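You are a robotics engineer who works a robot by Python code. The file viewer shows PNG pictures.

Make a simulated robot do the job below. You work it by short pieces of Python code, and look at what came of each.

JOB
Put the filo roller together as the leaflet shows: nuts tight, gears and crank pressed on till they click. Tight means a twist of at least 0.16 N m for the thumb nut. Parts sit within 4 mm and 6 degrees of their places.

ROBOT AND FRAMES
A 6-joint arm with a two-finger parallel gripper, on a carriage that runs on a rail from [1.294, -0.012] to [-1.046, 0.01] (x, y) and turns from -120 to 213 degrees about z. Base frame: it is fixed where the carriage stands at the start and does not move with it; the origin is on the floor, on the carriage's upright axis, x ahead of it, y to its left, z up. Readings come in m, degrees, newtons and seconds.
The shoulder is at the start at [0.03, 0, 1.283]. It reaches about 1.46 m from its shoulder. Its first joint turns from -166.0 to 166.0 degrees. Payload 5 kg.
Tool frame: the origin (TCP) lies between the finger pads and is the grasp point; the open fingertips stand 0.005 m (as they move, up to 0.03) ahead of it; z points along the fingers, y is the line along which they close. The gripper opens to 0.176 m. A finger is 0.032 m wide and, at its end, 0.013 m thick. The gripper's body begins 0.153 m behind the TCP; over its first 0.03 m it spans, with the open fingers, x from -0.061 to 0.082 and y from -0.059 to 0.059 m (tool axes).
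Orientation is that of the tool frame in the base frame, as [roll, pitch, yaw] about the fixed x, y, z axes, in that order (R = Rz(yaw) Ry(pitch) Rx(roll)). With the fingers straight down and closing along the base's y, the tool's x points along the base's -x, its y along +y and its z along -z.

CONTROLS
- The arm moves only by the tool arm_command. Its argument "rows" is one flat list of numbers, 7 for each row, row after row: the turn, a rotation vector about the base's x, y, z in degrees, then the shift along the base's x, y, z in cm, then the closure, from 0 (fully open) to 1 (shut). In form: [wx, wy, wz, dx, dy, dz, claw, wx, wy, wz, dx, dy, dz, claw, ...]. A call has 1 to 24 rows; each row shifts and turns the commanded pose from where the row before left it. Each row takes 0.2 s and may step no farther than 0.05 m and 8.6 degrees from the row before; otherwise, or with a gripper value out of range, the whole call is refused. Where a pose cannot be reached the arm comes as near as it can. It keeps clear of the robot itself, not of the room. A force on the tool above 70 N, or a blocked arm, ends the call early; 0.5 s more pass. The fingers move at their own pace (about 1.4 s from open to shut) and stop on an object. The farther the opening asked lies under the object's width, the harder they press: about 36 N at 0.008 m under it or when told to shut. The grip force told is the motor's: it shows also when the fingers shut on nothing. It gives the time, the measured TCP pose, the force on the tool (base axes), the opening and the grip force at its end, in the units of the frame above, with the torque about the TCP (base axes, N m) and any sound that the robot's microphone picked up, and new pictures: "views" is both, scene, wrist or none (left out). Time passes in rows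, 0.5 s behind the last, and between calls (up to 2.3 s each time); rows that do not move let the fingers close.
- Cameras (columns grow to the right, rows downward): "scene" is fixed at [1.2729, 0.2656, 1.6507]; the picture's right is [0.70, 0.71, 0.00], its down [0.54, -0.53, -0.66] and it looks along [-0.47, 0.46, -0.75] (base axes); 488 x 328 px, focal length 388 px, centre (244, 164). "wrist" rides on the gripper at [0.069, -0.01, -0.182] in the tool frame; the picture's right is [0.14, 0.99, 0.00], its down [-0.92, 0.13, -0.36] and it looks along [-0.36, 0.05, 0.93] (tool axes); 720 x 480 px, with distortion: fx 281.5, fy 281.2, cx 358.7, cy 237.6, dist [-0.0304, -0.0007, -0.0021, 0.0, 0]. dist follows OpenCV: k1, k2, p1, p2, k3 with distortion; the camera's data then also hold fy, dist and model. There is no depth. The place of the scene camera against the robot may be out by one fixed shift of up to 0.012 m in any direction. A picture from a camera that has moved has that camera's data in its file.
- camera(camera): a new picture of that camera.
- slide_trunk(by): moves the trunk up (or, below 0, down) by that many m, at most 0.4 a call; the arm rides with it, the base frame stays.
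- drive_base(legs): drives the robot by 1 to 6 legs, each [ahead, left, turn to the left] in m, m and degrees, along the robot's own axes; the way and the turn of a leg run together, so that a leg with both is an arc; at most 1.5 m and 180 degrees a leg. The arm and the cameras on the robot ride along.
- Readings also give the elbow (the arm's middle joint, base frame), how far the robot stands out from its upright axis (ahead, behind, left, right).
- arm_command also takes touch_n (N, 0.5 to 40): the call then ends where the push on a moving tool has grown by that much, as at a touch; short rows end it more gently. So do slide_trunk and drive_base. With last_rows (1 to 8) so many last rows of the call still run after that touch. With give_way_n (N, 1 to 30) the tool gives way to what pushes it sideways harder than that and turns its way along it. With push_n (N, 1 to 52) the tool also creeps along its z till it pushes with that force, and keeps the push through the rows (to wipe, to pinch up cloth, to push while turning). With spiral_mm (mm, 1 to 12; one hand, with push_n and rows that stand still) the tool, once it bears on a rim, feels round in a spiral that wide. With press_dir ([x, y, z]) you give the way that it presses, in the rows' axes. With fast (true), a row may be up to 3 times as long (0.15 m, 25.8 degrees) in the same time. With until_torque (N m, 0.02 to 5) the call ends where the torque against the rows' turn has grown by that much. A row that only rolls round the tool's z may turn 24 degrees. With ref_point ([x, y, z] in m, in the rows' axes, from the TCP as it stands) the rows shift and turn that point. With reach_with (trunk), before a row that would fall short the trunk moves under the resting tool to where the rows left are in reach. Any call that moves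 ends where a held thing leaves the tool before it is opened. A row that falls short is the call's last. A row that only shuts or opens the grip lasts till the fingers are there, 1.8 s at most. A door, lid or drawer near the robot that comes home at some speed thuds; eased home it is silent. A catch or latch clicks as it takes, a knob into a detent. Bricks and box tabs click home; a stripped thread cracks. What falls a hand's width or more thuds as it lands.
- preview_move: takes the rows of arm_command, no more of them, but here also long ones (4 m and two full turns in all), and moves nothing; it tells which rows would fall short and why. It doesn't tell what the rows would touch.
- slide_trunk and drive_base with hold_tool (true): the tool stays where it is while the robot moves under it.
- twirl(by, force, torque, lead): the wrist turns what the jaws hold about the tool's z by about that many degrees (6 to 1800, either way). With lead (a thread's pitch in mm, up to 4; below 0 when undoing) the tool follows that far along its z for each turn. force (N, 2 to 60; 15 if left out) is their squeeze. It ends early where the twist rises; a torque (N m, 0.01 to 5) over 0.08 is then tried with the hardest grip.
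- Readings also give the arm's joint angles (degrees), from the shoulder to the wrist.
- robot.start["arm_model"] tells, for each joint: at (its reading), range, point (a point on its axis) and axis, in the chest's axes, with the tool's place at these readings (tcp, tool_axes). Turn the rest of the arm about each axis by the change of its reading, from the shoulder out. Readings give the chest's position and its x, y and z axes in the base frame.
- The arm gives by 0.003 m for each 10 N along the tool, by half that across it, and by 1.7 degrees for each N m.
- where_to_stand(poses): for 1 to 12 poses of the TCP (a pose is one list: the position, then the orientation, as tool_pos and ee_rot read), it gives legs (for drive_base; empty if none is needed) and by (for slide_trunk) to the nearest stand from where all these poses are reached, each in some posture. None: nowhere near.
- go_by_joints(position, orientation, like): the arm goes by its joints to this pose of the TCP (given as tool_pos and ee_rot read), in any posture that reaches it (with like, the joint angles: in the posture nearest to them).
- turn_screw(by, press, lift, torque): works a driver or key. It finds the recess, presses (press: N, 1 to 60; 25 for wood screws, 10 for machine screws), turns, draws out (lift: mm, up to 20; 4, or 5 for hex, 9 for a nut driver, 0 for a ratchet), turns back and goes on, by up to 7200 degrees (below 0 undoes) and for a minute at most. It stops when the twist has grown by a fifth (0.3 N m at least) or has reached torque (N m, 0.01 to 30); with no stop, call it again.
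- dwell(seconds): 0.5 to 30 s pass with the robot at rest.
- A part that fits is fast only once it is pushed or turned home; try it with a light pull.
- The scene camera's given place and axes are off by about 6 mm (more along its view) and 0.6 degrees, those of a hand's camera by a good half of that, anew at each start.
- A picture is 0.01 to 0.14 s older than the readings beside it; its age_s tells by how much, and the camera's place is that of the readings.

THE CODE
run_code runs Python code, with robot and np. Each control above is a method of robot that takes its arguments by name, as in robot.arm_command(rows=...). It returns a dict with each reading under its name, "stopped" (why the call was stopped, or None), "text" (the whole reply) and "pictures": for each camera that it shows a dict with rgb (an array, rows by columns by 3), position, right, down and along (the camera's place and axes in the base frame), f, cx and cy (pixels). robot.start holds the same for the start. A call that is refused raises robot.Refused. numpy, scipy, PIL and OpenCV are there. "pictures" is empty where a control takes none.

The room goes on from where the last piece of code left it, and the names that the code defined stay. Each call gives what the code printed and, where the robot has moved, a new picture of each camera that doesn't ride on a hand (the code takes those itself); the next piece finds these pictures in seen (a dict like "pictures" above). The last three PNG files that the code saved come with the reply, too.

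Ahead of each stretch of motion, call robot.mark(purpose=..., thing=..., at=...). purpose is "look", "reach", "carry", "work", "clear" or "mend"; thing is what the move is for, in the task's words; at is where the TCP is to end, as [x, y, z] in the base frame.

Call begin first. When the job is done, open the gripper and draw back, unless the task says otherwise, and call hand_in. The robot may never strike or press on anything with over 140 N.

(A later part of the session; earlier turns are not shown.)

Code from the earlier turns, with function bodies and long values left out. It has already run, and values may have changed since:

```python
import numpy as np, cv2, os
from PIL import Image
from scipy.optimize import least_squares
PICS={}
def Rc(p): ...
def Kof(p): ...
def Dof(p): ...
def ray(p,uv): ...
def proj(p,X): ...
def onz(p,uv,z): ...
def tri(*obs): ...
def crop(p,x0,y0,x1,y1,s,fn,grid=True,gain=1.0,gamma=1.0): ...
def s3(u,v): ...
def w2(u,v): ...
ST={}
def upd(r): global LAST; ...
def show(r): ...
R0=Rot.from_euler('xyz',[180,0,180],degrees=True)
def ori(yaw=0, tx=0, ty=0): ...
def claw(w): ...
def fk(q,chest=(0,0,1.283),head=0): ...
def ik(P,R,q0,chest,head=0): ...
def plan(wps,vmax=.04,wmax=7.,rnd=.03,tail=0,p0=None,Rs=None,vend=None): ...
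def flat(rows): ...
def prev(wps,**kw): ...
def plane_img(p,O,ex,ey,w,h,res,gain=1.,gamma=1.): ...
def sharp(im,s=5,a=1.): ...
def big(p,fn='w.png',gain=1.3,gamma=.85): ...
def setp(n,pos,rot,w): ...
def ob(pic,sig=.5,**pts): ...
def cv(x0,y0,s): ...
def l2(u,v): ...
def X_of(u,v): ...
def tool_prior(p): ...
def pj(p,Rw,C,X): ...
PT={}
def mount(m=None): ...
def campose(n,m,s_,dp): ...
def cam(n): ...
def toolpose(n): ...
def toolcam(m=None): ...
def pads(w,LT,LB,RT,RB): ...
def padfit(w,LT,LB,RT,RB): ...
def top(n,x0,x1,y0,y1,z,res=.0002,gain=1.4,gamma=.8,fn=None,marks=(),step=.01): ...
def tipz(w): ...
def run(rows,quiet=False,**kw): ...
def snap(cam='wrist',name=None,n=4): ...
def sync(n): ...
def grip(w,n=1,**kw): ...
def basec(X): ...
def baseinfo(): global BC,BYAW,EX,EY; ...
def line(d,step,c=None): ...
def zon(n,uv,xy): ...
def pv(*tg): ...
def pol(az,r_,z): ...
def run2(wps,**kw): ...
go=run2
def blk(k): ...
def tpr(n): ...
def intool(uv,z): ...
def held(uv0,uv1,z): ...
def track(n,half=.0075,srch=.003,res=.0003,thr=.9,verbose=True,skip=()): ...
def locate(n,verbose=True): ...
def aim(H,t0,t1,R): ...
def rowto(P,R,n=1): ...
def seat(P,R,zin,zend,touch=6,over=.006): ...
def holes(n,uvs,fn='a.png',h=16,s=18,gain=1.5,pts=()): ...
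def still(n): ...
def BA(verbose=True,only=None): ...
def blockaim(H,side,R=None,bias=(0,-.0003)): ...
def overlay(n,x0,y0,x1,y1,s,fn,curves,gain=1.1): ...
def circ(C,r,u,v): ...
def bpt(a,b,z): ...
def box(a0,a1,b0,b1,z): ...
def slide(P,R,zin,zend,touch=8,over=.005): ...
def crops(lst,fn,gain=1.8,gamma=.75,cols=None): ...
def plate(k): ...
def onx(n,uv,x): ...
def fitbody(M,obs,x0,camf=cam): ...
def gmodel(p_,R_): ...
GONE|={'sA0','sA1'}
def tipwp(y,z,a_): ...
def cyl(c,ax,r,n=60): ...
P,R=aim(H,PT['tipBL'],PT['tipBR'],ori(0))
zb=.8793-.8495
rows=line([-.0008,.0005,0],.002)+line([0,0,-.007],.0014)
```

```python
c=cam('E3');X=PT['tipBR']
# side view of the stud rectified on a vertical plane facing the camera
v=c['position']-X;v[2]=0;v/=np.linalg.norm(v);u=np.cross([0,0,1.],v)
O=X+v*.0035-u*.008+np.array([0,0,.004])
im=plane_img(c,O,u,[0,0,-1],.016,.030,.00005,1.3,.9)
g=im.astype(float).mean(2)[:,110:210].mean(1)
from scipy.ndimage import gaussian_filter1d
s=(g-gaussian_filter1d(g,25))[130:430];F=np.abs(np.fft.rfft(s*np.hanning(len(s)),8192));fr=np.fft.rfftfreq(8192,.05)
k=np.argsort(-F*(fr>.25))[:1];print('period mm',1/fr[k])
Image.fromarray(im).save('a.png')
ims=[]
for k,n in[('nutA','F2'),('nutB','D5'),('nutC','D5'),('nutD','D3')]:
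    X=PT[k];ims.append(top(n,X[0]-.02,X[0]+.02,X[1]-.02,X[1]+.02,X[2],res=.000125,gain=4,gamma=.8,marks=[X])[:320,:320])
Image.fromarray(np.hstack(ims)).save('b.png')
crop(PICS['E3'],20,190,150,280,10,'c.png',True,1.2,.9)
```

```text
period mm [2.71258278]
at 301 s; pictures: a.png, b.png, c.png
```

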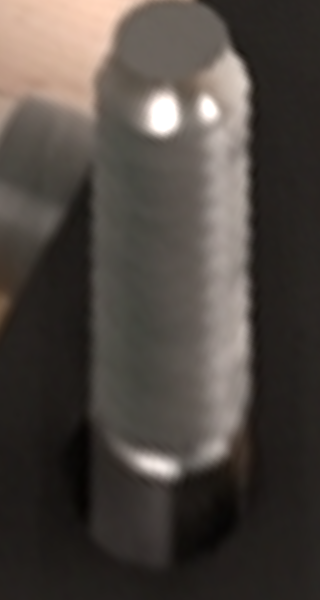

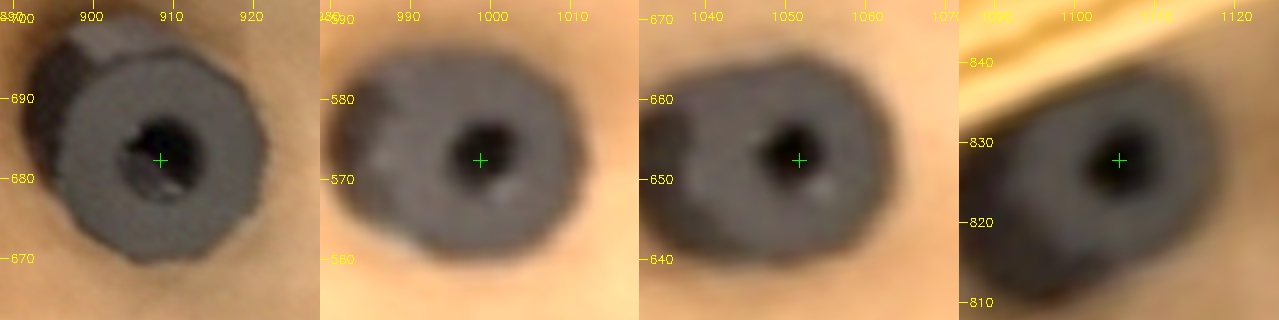

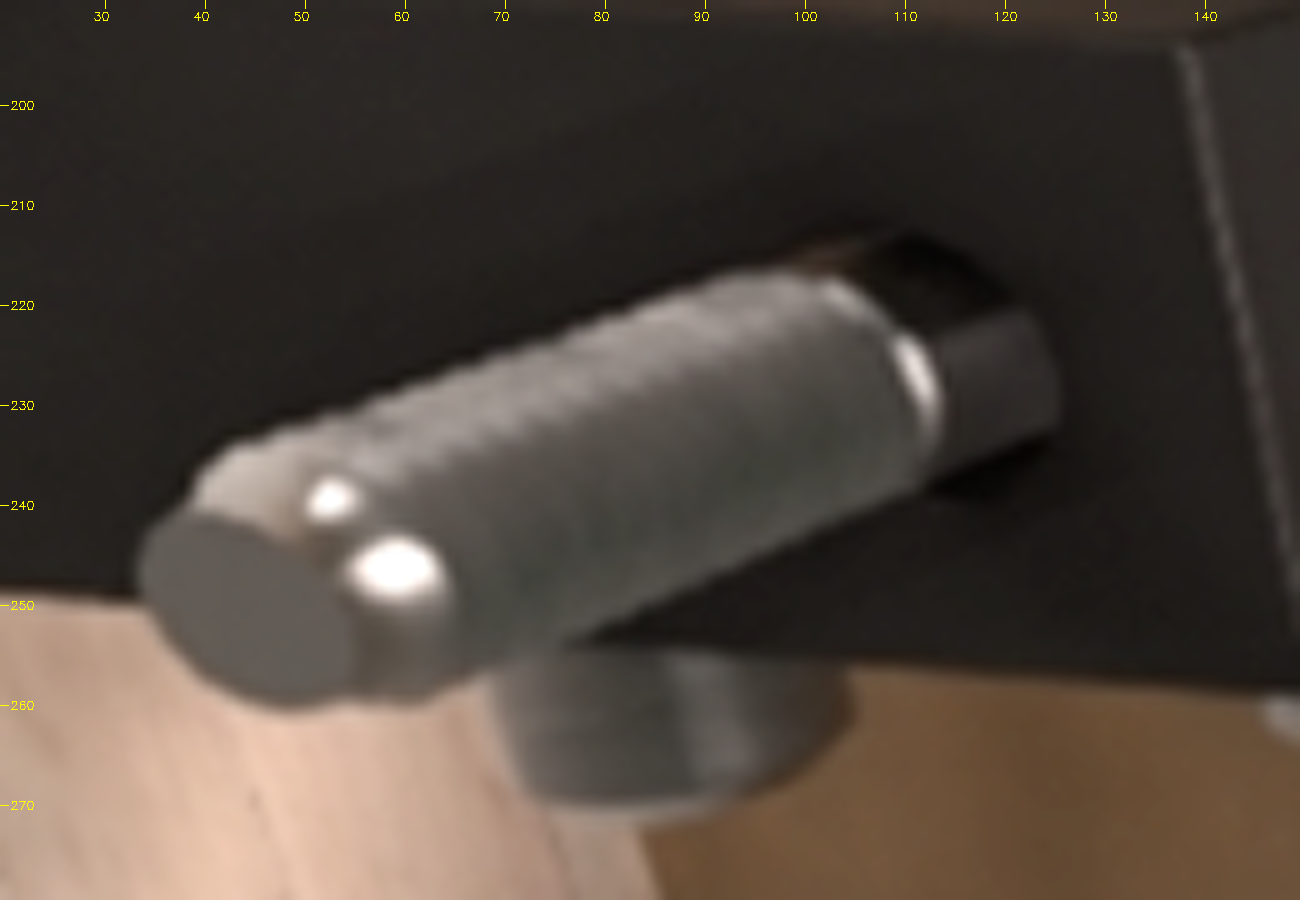

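```python
robot.mark(purpose='clear',thing='steel strap (second)',at=[.75,.665,1.055])
r=grip(.027,quiet=True)
N=PT['nutA'].copy();RN=ori(45)
robot.mark(purpose='reach',thing='thumb nut (first)',at=[N[0],N[1],.8825])
p=ST['p']
r=go([([p[0],p[1],1.055],None,None),([N[0],N[1]+.004,1.055],RN,claw(.038)),([N[0],N[1],.902],RN,claw(.038))],vmax=.035,rnd=.025,vend=.17)
snap('wrist','N1');track('N1');big(PICS['N1'])
X=N;top('N1',X[0]-.02,X[0]+.02,X[1]-.02,X[1]+.02,X[2],res=.00008,gain=4,gamma=.8,marks=[X],fn='a.png');
```

```text
t 304.7 stop None pos [0.9063, 0.6803, 0.9006] rot [180.0, 0.3, -134.9] F [0.2, -0.2, 1.0] T [0.04, 0.01, -0.01] w 0.0379 g 0.0 J [8.2, 37.0, 0.0, 118.9, -0.3, 23.9, 40.4]
   | joints allow a turn about the tool's z of: [130.0, -210.0]
   reading-plan mm [-2.1 -2.  -1.4] deg [ 0.21 -0.21  0.1 ] est [906.3 680.3 900.6]
N1 marks {'baseBR': 0.8, 'baseFR': 0.8, 'nutB': 0.5, 'purple': 0.4, 'red': 0.7, 'nutC': 0.7} dp [0.4 0.1 0.1]
N1 tool [906.9 681.  900.7] [45.16  0.16 -0.18]
at 305 s; pictures: scene, w.png, a.png
```

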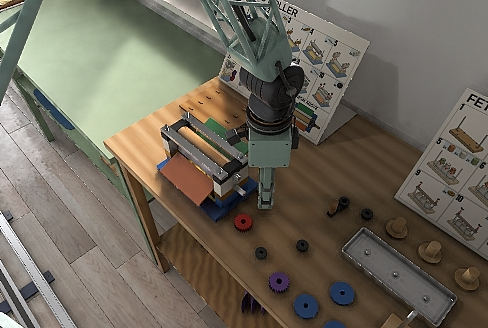

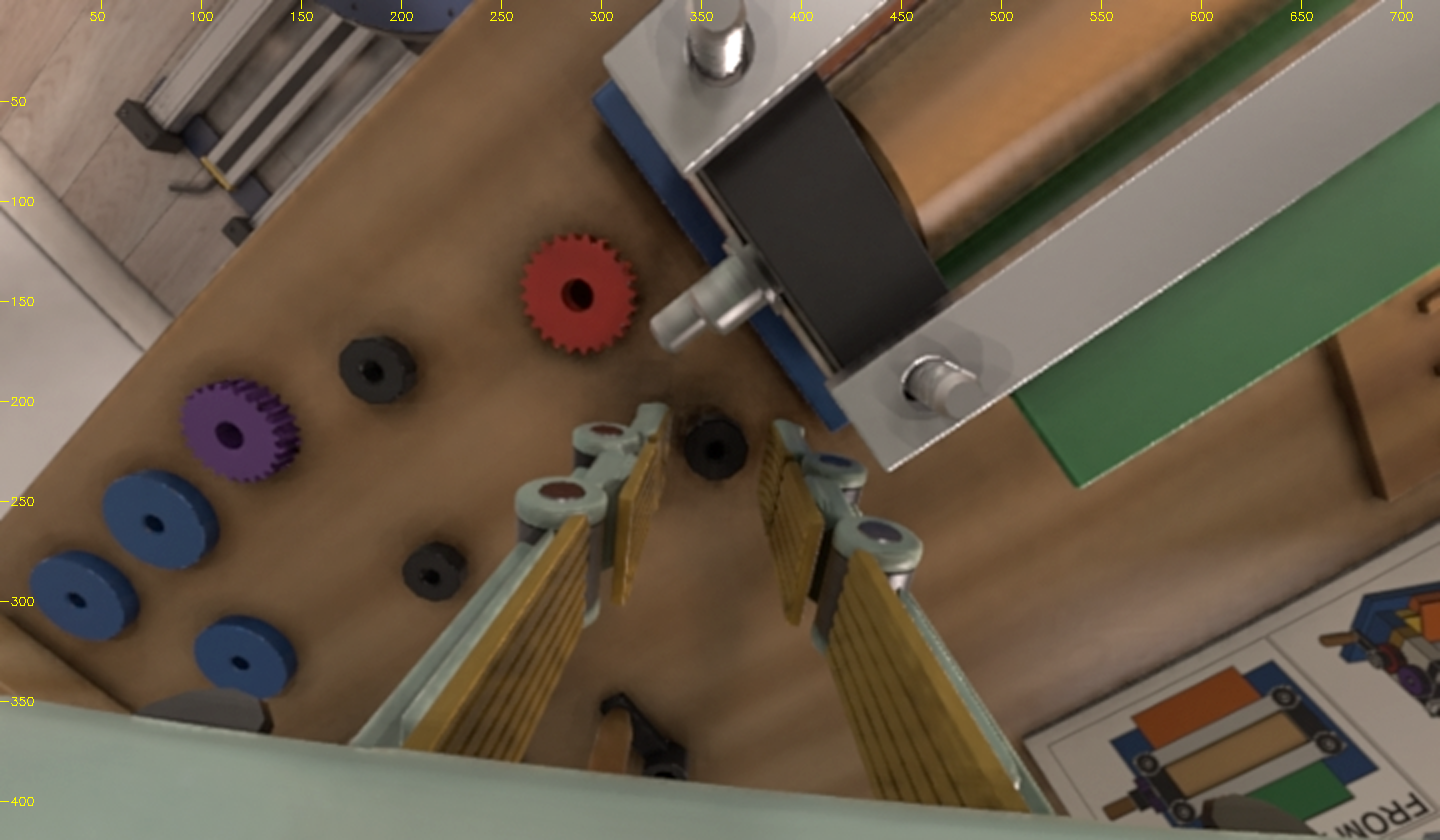

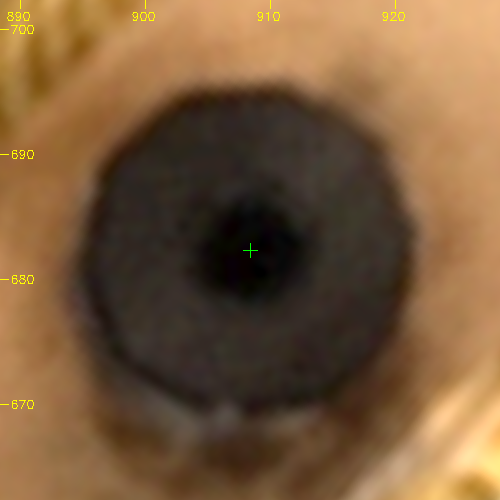

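```python
from scipy.ndimage import map_coordinates
from scipy.optimize import minimize
def edgepts(n,X,r0=.0105,r1=.0155,na=180):
    c=cam(n);im=PICS[n]['rgb'].astype(float);g=im[...,0]-.6*im[...,2]
    out=[]
    rr=np.arange(r0,r1,.00005)
    for a in np.linspace(0,2*np.pi,na,endpoint=False):
        Pp=X+np.outer(rr,[np.cos(a),np.sin(a),0]);uv=proj(c,Pp);s=map_coordinates(g,[uv[:,1],uv[:,0]],order=3)
        d=np.gradient(gaussian_filter1d(s,4));i=np.argmax(d[5:-5])+5;out.append((a,rr[i],d[i]))
    return np.array(out)
def nutfit(n,k,verbose=True):
    X=PT[k];E=edgepts(n,X);c=cam(n);v=X-c['position'];az=np.arctan2(v[1],v[0])
    m=np.cos(E[:,0]-az)>-.25;E=E[m];res={}
    for N in(8,10,12):
        best=None
        for ph in np.linspace(0,2*np.pi/N,8,endpoint=False):
            def f(q):
                x=E[:,1]*np.cos(E[:,0])-q[0];y=E[:,1]*np.sin(E[:,0])-q[1];a=np.arctan2(y,x)-q[3];a=(a+np.pi/N)%(2*np.pi/N)-np.pi/N
                return (np.hypot(x,y)*np.cos(a)-q[2])*1e3
            s=least_squares(f,[0,0,.0128,ph],loss='soft_l1',f_scale=.15,x_scale=[1e-3,1e-3,1e-3,.1])
            if best is None or s.cost<best.cost: best=s
        res[N]=best
        if verbose: print(n,k,N,'cost %.3f'%best.cost,(best.x[:3]*1e3).round(2),'flat normal %.1f'%(np.degrees(best.x[3])%(360/N)))
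    return res
for n,k in[('N1','nutA'),('F2','nutA'),('N1','nutB'),('N1','nutC')]: nutfit(n,k)
```

```text
N1 nutA 8 cost 2.864 [-0.22  0.05 13.14] flat normal 9.7
N1 nutA 10 cost 0.924 [-0.08  0.06 13.2 ] flat normal 23.0
N1 nutA 12 cost 1.768 [-0.08  0.08 13.22] flat normal 7.9
F2 nutA 8 cost 2.961 [-0.25  0.63 13.33] flat normal 43.0
F2 nutA 10 cost 0.958 [-0.08  0.53 13.29] flat normal 24.8
F2 nutA 12 cost 2.285 [-0.27  0.68 13.52] flat normal 14.8
N1 nutB 8 cost 2.778 [ 0.42  0.27 13.08] flat normal 6.4
N1 nutB 10 cost 1.059 [ 0.39  0.28 13.21] flat normal 21.0
N1 nutB 12 cost 2.014 [ 0.4   0.24 13.26] flat normal 26.2
N1 nutC 8 cost 2.591 [-0.02  0.3  13.  ] flat normal 21.6
N1 nutC 10 cost 0.810 [-0.05  0.24 13.13] flat normal 32.0
N1 nutC 12 cost 1.605 [-0.12  0.21 13.23] flat normal 27.1
at 305 s; pictures: none, as the robot has not moved
```

```python
sync('N1');RN=ori(41.5);N=PT['nutA']+[-.0001,.0002,0]
rows=rowto([N[0],N[1],.893],RN,1)+line([0,0,-.0107],.004)
r=run(rows,touch_n=6,quiet=True);print(r['stopped'],r['contact_force'])
r=grip(.016)
GONE.add('nutA')
snap('wrist','N2');track('N2');sync('N2')
holes('N2',[(357,222)],gain=4,h=26,s=16)
```

```text
None [0.3, 0.0, -0.7]
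t 306.8 stop None pos [0.9086, 0.6843, 0.8813] rot [180.0, 0.2, -138.6] F [0.6, -0.1, -0.1] T [0.01, -0.02, 0.0] w 0.0279 g 35.4 J [8.4, 38.7, 0.0, 118.8, -0.3, 22.3, 43.9]
   | mean force: [0.19, 0.2, -0.16]
   | joints allow a turn about the tool's z of: [130.0, -210.0]
   reading-plan mm [ 0.2  1.3 -0.7] deg [ 0.1  -0.11 -0.07] est [908.5 683.3 881.8]
N2 marks {'baseBR': 0.5, 'baseFR': 0.9, 'nutB': 1.0, 'purple': 0.3, 'red': 0.8, 'nutC': 1.3} dp [-0.1  0.4  0.3]
N2 tool [909.3 683.6 881.5] [41.53  0.09 -0.09]
at 307 s; pictures: scene, a.png
```

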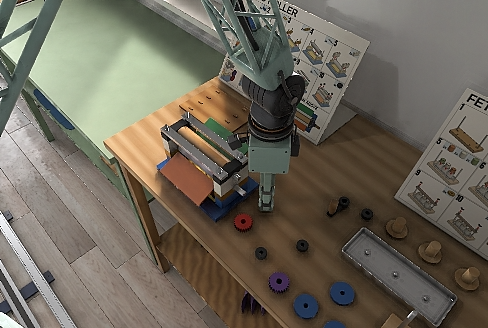

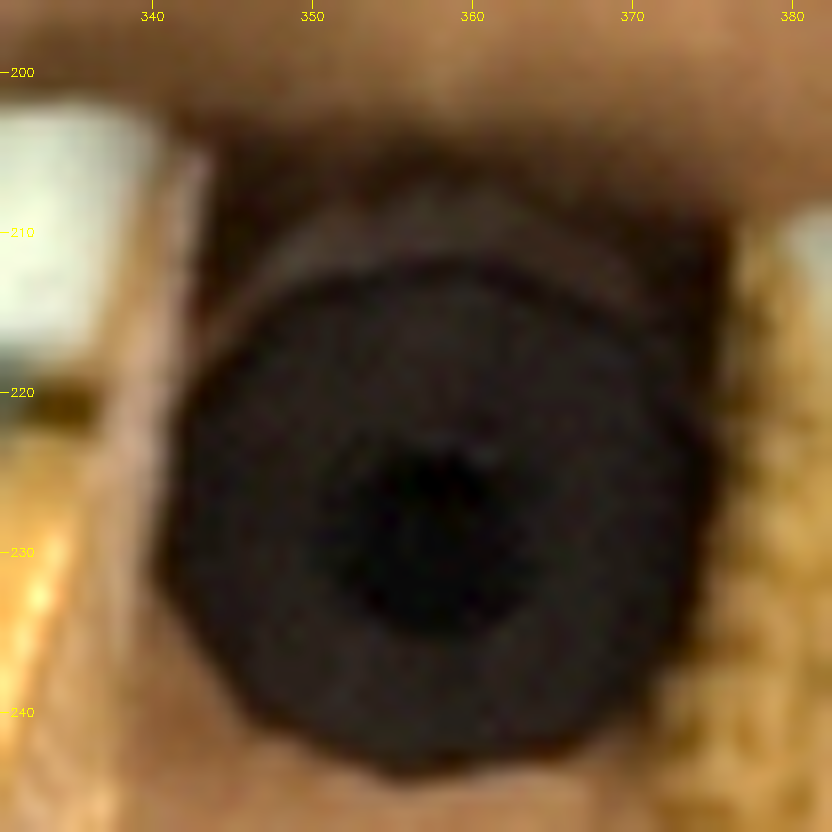

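```python
zt=.8815-.865
hN=intool(cv(331,196,16)(435,520),zt);print(hN*1e3)
zb=.8815-.849
def nutaim(k,R,h): 
    P=PT[k]-R.apply([h[0],h[1],0]);P[2]=0;return P
R=ori(120);P=nutaim('tipBR',R,hN)+[0,.0002,0]
robot.mark(purpose='carry',thing='thumb nut (first)',at=[P[0],P[1],1.0+zb])
p=ST['p']
r=go([([p[0]+.002,p[1]+.002,.96],RN,None),([p[0],p[1],1.06],ori(75),None),([P[0],P[1],1.06],ori(112),None),([P[0],P[1],1.0012+zb+.006],R,None)],vmax=.033,wmax=8,rnd=.025,vend=.2)
snap('wrist','N3');track('N3');big(PICS['N3']);print(P)
```

```text
[ 2.20664496 -0.29431472 16.5       ]
t 310.3 stop None pos [0.8409, 0.6624, 1.04] rot [-179.9, -0.1, -60.1] F [-0.2, -0.9, -0.3] T [0.04, 0.0, 0.03] w 0.0279 g 36.0 J [2.5, 25.6, 0.0, 117.2, -0.2, 37.3, -28.8]
   | joints allow a turn about the tool's z of: [200.0, -140.0]
   reading-plan mm [-1.1 -1.4  0.3] deg [-0.04 -0.14 -0.1 ] est [ 841.7  663.4 1039.8]
N3 marks {'nutB': 0.5, 'red': 0.4, 'nutD': 0.3, 'nutC': 0.5} dp [-0.1 -0.1 -0.1]
N3 tool [ 841.3  662.9 1039.7] [ 1.1994e+02 -6.0000e-02 -7.0000e-02]
[0.84200009 0.6637734  0.        ]
at 310 s; pictures: scene, w.png
```

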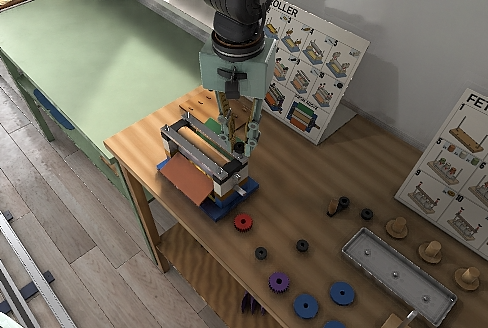

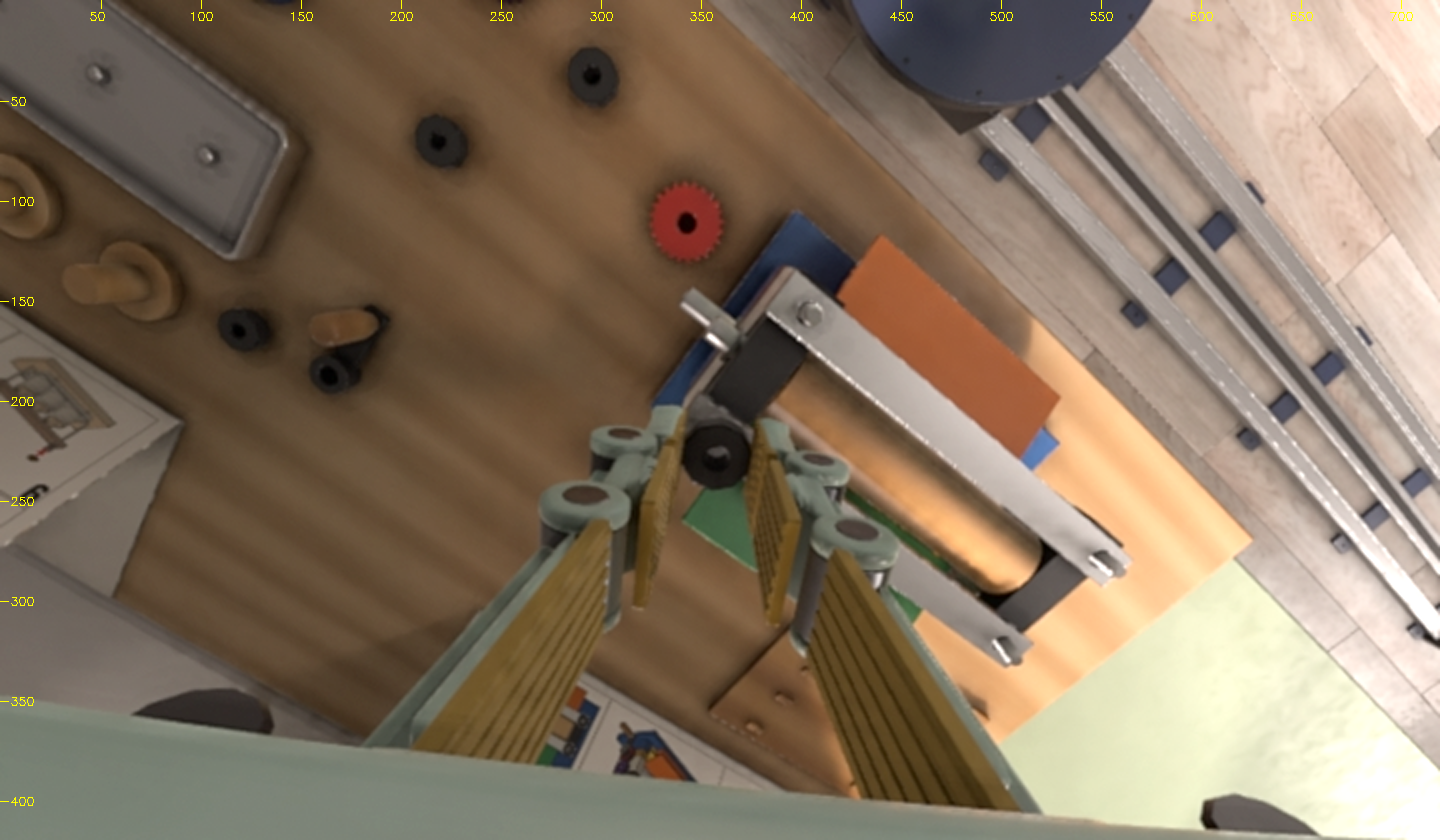

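```python
holes('N3',[(357,225),tuple(proj(cam('N3'),PT['tipFR']))],gain=2.2,h=22,s=15,pts=[PT['tipFR'],toolpose('N3')[0]+toolpose('N3')[1].apply(hN)])
print(proj(cam('N3'),PT['tipFR']))
```

```text
[406.67402212 157.13821808]
at 310 s; pictures: a.png
```

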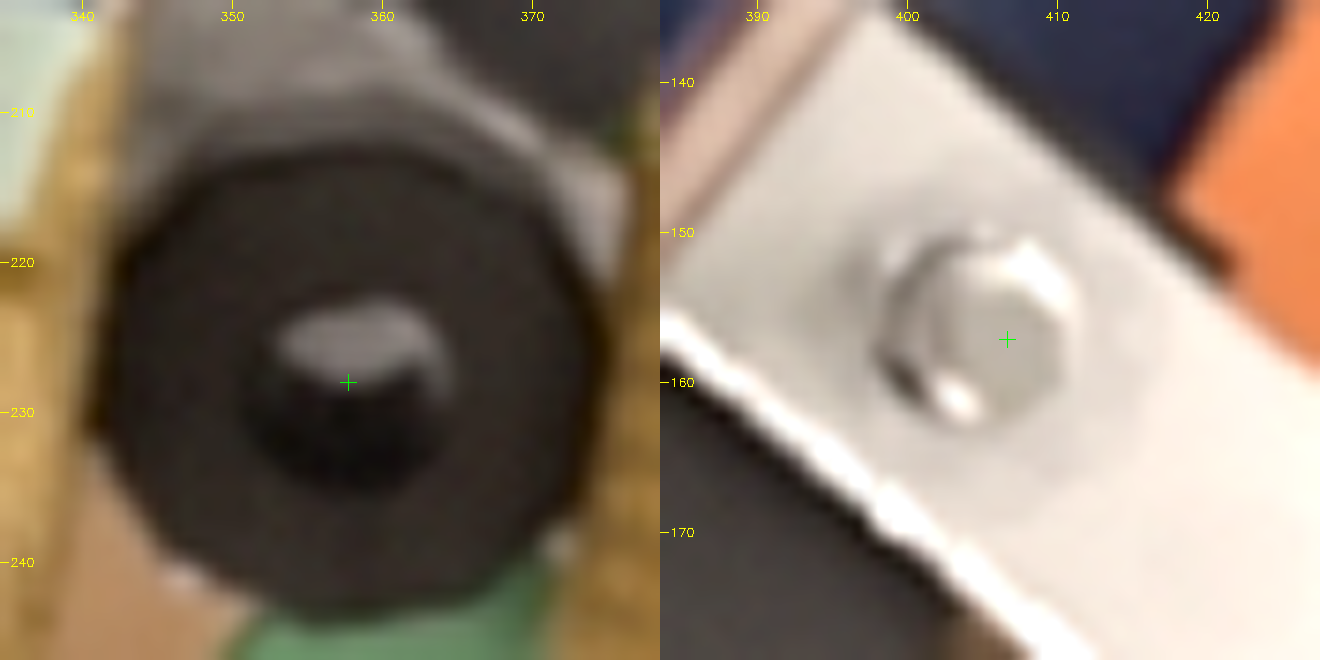

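```python
sync('N3');hN=intool((357.7,228.6),zt);print(hN)
P=nutaim('tipBR',R,hN)+[0,.0002,0]
rows=rowto([P[0],P[1],1.0012+zb+.002],R,1)+line([0,0,-.016],.0016)
r=run(rows,touch_n=4);print('nut bottom',ST['p'][2]-zb)
snap('wrist','N4');track('N4');print(toolpose('N4')[0][2]-zb,toolpose('N4')[0]+toolpose('N4')[1].apply(hN)-PT['tipBR'])
holes('N4',[(357,225)],gain=2.2,h=26,s=15)
```

```text
[ 0.00174648 -0.00024549  0.0165    ]
t 312.8 stop stopped in row 10: the force on the tool changed by as much as was asked; the commanded pose now lies on the row's line, as far along as the tool got pos [0.8432, 0.6638, 1.0231] rot [-179.8, -0.1, -60.1] F [0.2, 1.1, 0.2] T [0.08, -0.01, 0.0] w 0.0279 g 35.6 J [2.6, 26.6, 0.0, 118.0, -0.4, 35.4, -28.6]
   | joints allow a turn about the tool's z of: [200.0, -140.0]
   | stopped in row 10: the force on the tool changed by as much as was asked; the commanded pose now lies on the row's line, as far along as the tool got
   reading-plan mm [0.9 0.4 3.4] deg [ 0.01 -0.22 -0.1 ] est [ 843.2  663.8 1023.1]
nut bottom 0.9905999999999999
N4 marks {'nutB': 0.7, 'red': 0.4, 'nutD': 0.5, 'nutC': 0.5} dp [-0.2  0.   0.1]
N4 tool [ 842.7  663.5 1022.8] [ 1.199e+02  1.000e-02 -2.000e-01]
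0.9902676819290426 [0.00047126 0.00028512 0.00511193]
at 313 s; pictures: scene, a.png
```

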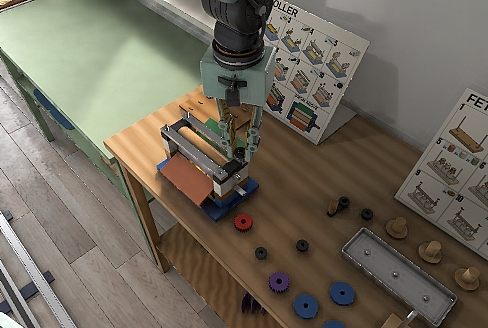

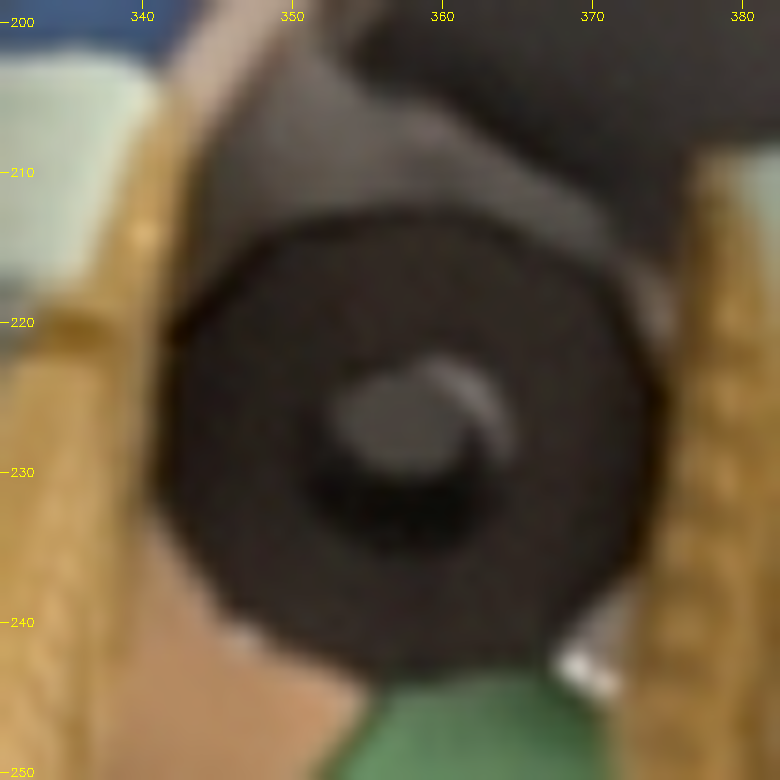

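```python
sync('N4')
T=PT['tipBR']+[0,.0002,0]
robot.mark(purpose='work',thing='thumb nut (first)',at=[T[0],T[1],.9865+zb])
r=grip(.034,quiet=True)
r=run(rowto([T[0],T[1],ST['p'][2]-.0005],R,1),quiet=True)
r=upd(robot.twirl(by=1440,force=15,torque=.28,lead=1.25));print(r['text'])
snap('wrist','N5');track('N5');big(PICS['N5'])
```

```text
time: 378.8
tool_pos: [0.8431, 0.6618, 1.0194]
ee_rot: [179.8, 0.8, 175.9]
contact_force: [0.0, 0.4, 0.1]
mean force: [-0.13, -0.04, -0.21]
torque: [0.05, 0.02, -0.01]
width: 0.0417
grip_force: 0.1
joint angles: [2.3, 26.9, 0.0, 118.4, -1.5, 34.6, 96.5]
elbow: [0.8454, 0.3543, 1.713]
trunk travel left (down, up): [-0.12, 0.23]
robot x, y, heading: [0.8521, -0.004, 93.7]
stands out: [0.732, 0.247, 2.133, 0.679]
chest position: [0.8537, -0.0079, 1.1541]
chest axes: [[-0.0612, 0.9981, 0.0], [-0.9981, -0.0612, 0.0], [0.0, 0.0, 1.0]]
fingers rolled: 1033.0
strokes: 8
stopped: the twist at the wrist rose to the torque asked for
N5 marks {'nutC': 0.2} dp [0.  0.1 0. ]
N5 tool [ 843.3  662.4 1019.3] [-4.09  0.12 -0.82]
at 379 s; pictures: scene, w.png
```

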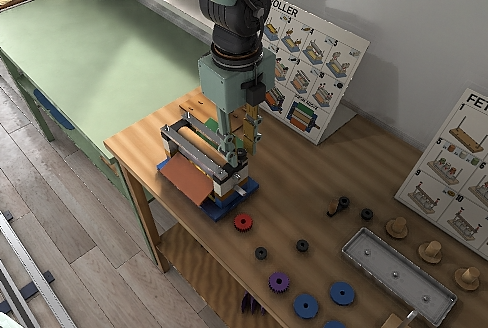

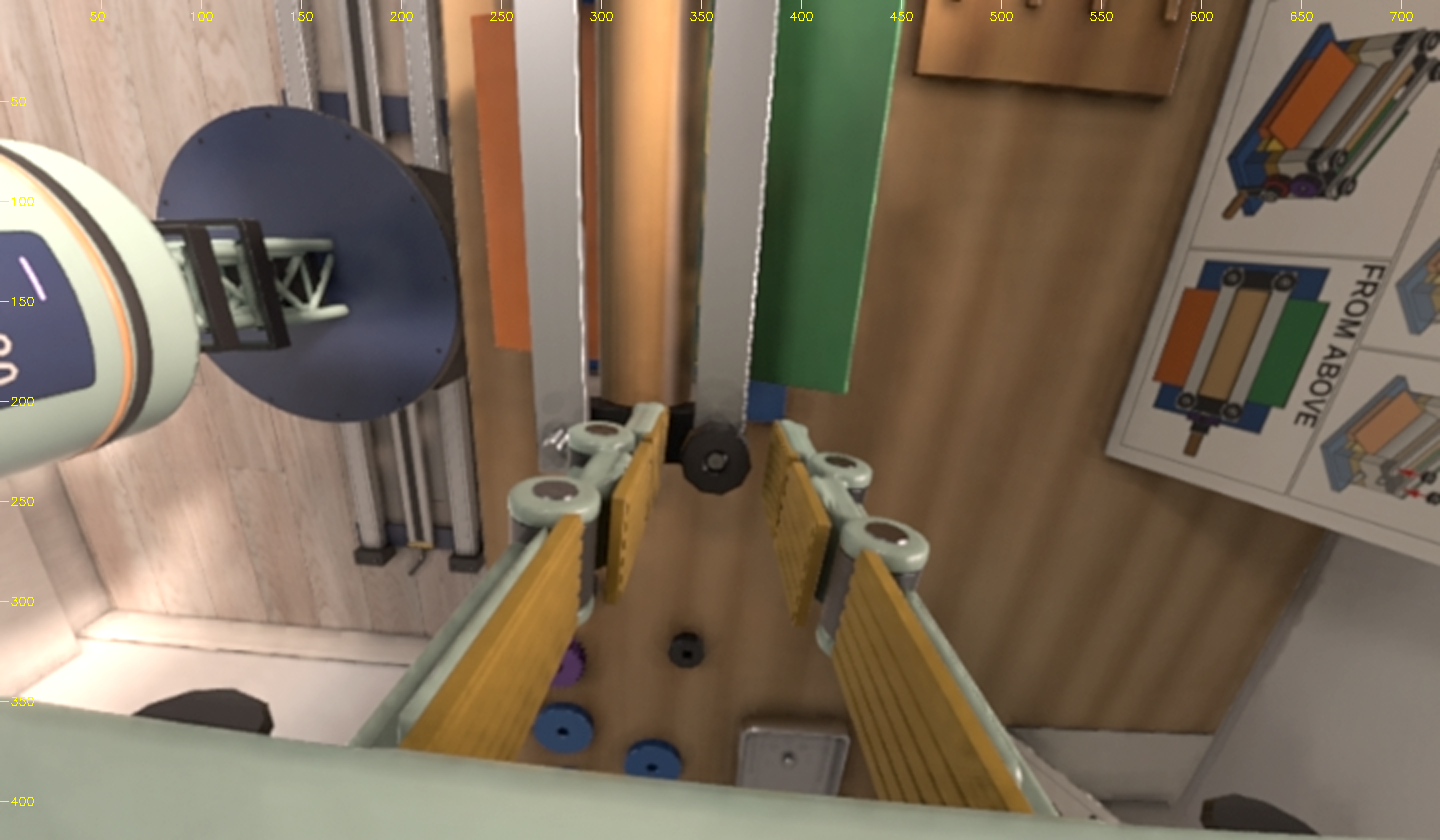

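```python
sync('N5')
holes('N5',[(357,228)],gain=2.2,h=26,s=15,fn='b.png')
def gonut(k,yaw,name,label,zs=1.045):
    N=PT[k].copy();RN=ori(yaw)
    robot.mark(purpose='reach',thing=label,at=[N[0],N[1],.8825])
    p=ST['p']
    r=go([([p[0],p[1],zs+.005],None,None),(np.r_[p[:2]+(N[:2]-p[:2])*.75,zs-.005],RN,claw(.04)),([N[0],N[1],.95],RN,claw(.04)),([N[0],N[1],.902],RN,claw(.04))],vmax=.04,rnd=.025,vend=.15)
    snap('wrist',name);track(name);sync(name);big(PICS[name])
    X=N;top(name,X[0]-.02,X[0]+.02,X[1]-.02,X[1]+.02,X[2],res=.00008,gain=4,gamma=.8,marks=[X],fn='a.png');return nutfit(name,k)
res=gonut('nutB',39,'M1','thumb nut (second)')
```

```text
t 382.1 stop None pos [0.9979, 0.5709, 0.9009] rot [180.0, 0.0, -141.0] F [-0.5, 0.8, -0.1] T [-0.03, 0.01, 0.01] w 0.0396 g 0.0 J [18.4, 33.2, 0.0, 130.5, 0.0, 16.3, 36.2]
   | joints allow a turn about the tool's z of: [130.0, -210.0]
   reading-plan mm [-0.8 -1.5 -1.1] deg [ 0. -0. -0.] est [998.5 572.  901.7]
M1 marks {'baseBR': 1.0, 'nutC': 0.0} dp [-0.  -0.4 -0.4]
M1 tool [998.5 572.2 901.1] [ 3.899e+01  7.000e-02 -1.000e-02]
M1 nutB 8 cost 2.767 [ 1.3   0.33 13.05] flat normal 14.6
M1 nutB 10 cost 0.942 [ 1.22  0.25 13.23] flat normal 22.4
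M1 nutB 12 cost 1.512 [ 1.23  0.29 13.27] flat normal 17.5
at 382 s; pictures: scene, b.png, w.png, a.png
```

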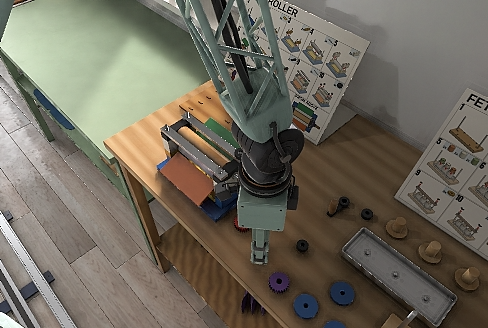

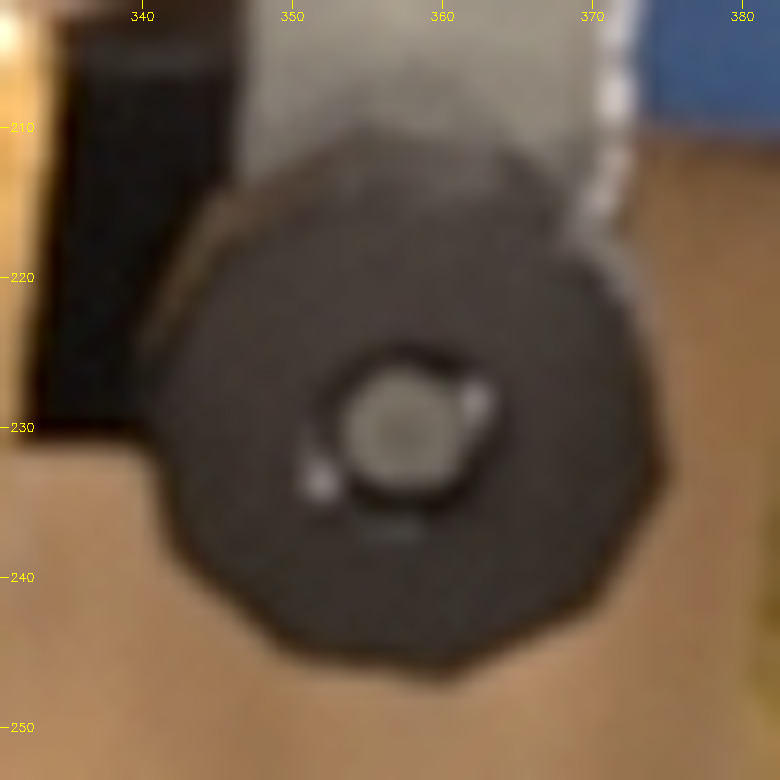

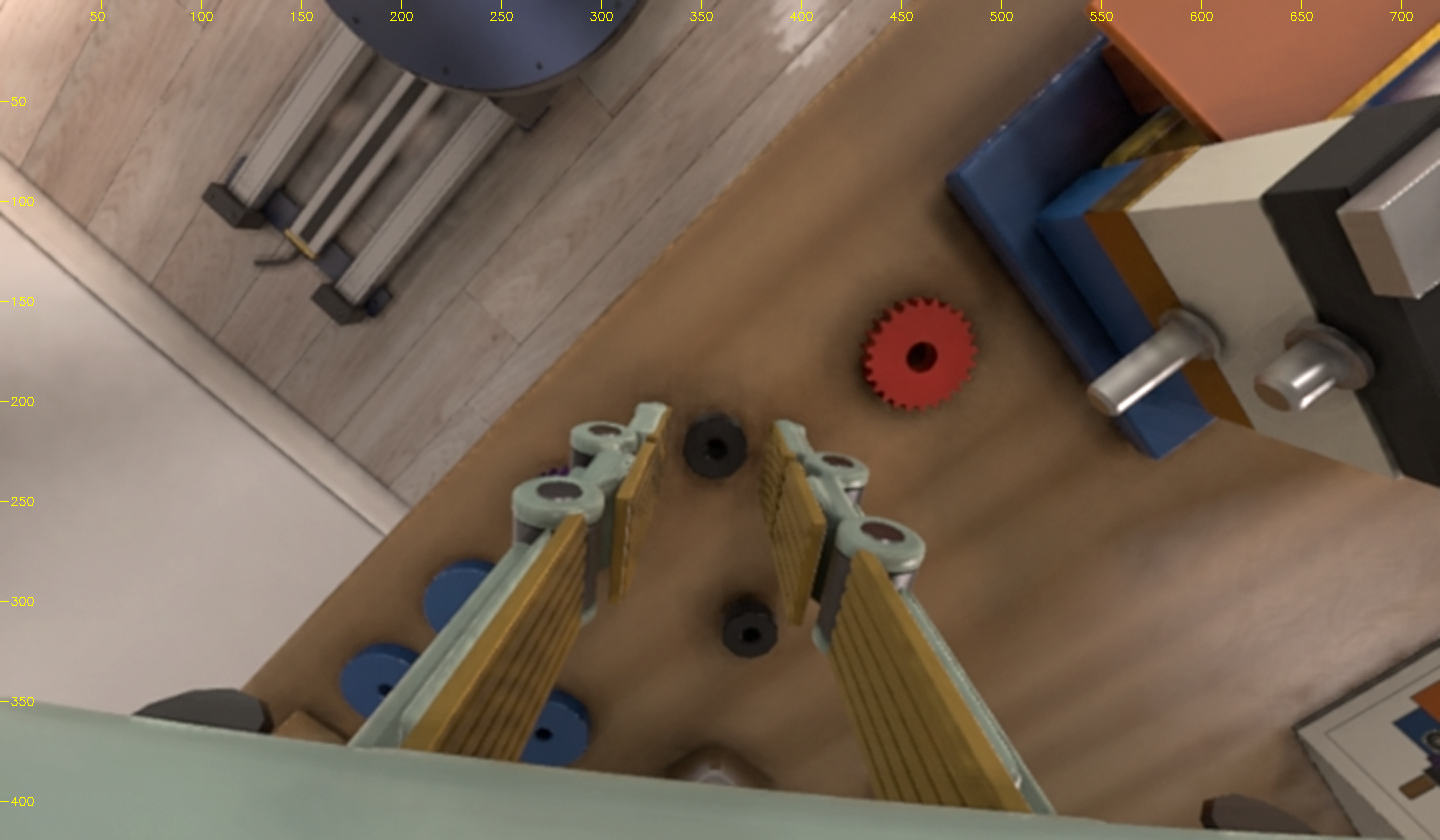

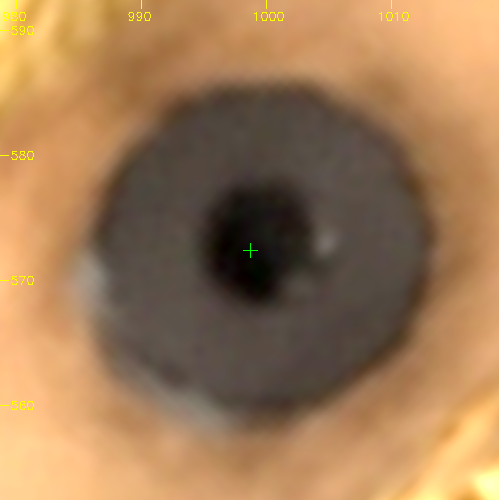

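```python
def picknut(k,res,yaw,name):
    N=PT[k]+[*res[10].x[:2],0];RN=ori(yaw)
    rows=rowto([N[0],N[1],.893],RN,1)+line([0,0,-.0107],.004)
    r=run(rows,touch_n=6,quiet=True);print(r['stopped'],r['contact_force'])
    r=grip(.016);GONE.add(k)
    snap('wrist',name);track(name);sync(name)
    holes(name,[(357,225)],gain=4,h=26,s=16)
picknut('nutB',res,40,'M2')
```

```text
None [-0.1, -1.1, -0.2]
t 384.2 stop None pos [0.9996, 0.5721, 0.8841] rot [180.0, 0.0, -140.1] F [1.3, 0.1, 0.2] T [-0.01, -0.03, -0.03] w 0.028 g 35.4 J [18.6, 34.9, 0.0, 130.7, 0.0, 14.3, 35.0]
   | mean force: [0.08, -0.02, -0.1]
   | joints allow a turn about the tool's z of: [140.0, -210.0]
   reading-plan mm [-0.2 -0.4  1.3] deg [ 0.02 -0.02 -0.08] est [999.8 572.4 883.1]
M2 marks {'baseBR': 0.6, 'nutC': 0.5} dp [ 0.1 -0.2 -0.1]
M2 tool [999.7 572.1 883. ] [ 3.994e+01  5.000e-02 -2.000e-02]
at 384 s; pictures: scene, a.png
```

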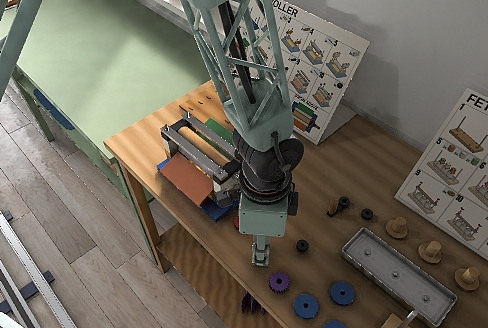

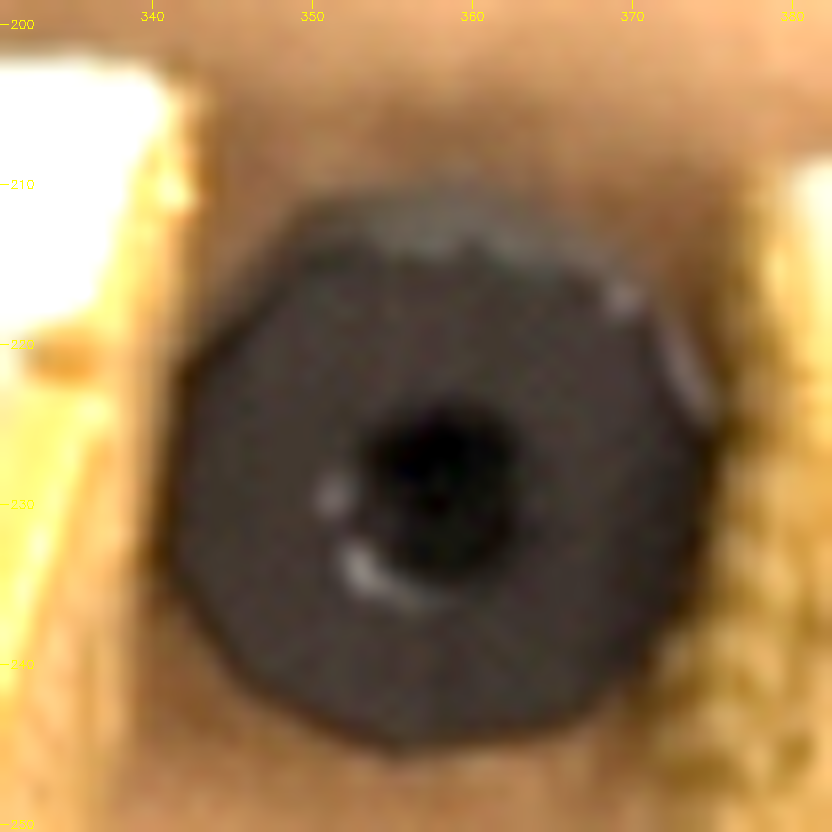

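```python
zt=.883-.865;zb=.883-.849
hN=intool(cv(331,199,16)(434,502),zt);print(hN*1e3)
def carrynut(k,label,name,yaw=120,zs=1.062):
    global R,P
    R=ori(yaw);P=nutaim(k,R,hN)+[0,.0002,0]
    robot.mark(purpose='carry',thing=label,at=[P[0],P[1],.99+zb])
    p=ST['p'];y0=(ST['R']*R0.inv()).as_euler('zxy',degrees=True)[0]
    d=P[:2]-p[:2];L=np.linalg.norm(d)
    r=go([([p[0],p[1],.93],None,None),(np.r_[p[:2]+d/L*min(.07,L*.3),zs],ori(y0+(yaw-y0)*.35),None),([P[0],P[1],zs],R,None),([P[0],P[1],1.0012+zb+.006],R,None)],vmax=.04,wmax=8,rnd=.025,vend=.15)
    snap('wrist',name);track(name);sync(name);big(PICS[name]);print(P)
    oth=[q for q in('tipFL','tipBL','tipFR','tipBR') if q!=k];oth.sort(key=lambda q:np.linalg.norm(PT[q]-PT[k]))
    holes(name,[(357,225),tuple(proj(cam(name),PT[oth[0]]))],gain=2.2,h=22,s=15,pts=[PT[oth[0]],toolpose(name)[0]+toolpose(name)[1].apply(hN)])
GONE.add('tipBR')
carrynut('tipFL','thumb nut (second)','M3')
```

```text
[ 0.15386825 -0.07236506 18.        ]
t 388.1 stop None pos [0.6546, 0.5985, 1.042] rot [179.9, 0.0, -60.1] F [1.2, 0.0, 0.8] T [0.04, 0.02, -0.04] w 0.028 g 35.7 J [-15.5, 23.5, 0.0, 121.1, 0.1, 35.4, -11.0]
   | joints allow a turn about the tool's z of: [180.0, -160.0]
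   reading-plan mm [1.2 1.5 0.8] deg [-0.05  0.09 -0.1 ] est [ 653.7  597.3 1041.4]
M3 marks {'baseFR': 0.7, 'tipFR': 0.7} dp [-0.2  0.5  0.1]
M3 tool [ 653.1  598.1 1041.1] [ 1.1997e+02 -3.0000e-02  6.0000e-02]
[0.65342354 0.5969517  0.        ]
at 388 s; pictures: scene, w.png, a.png
```

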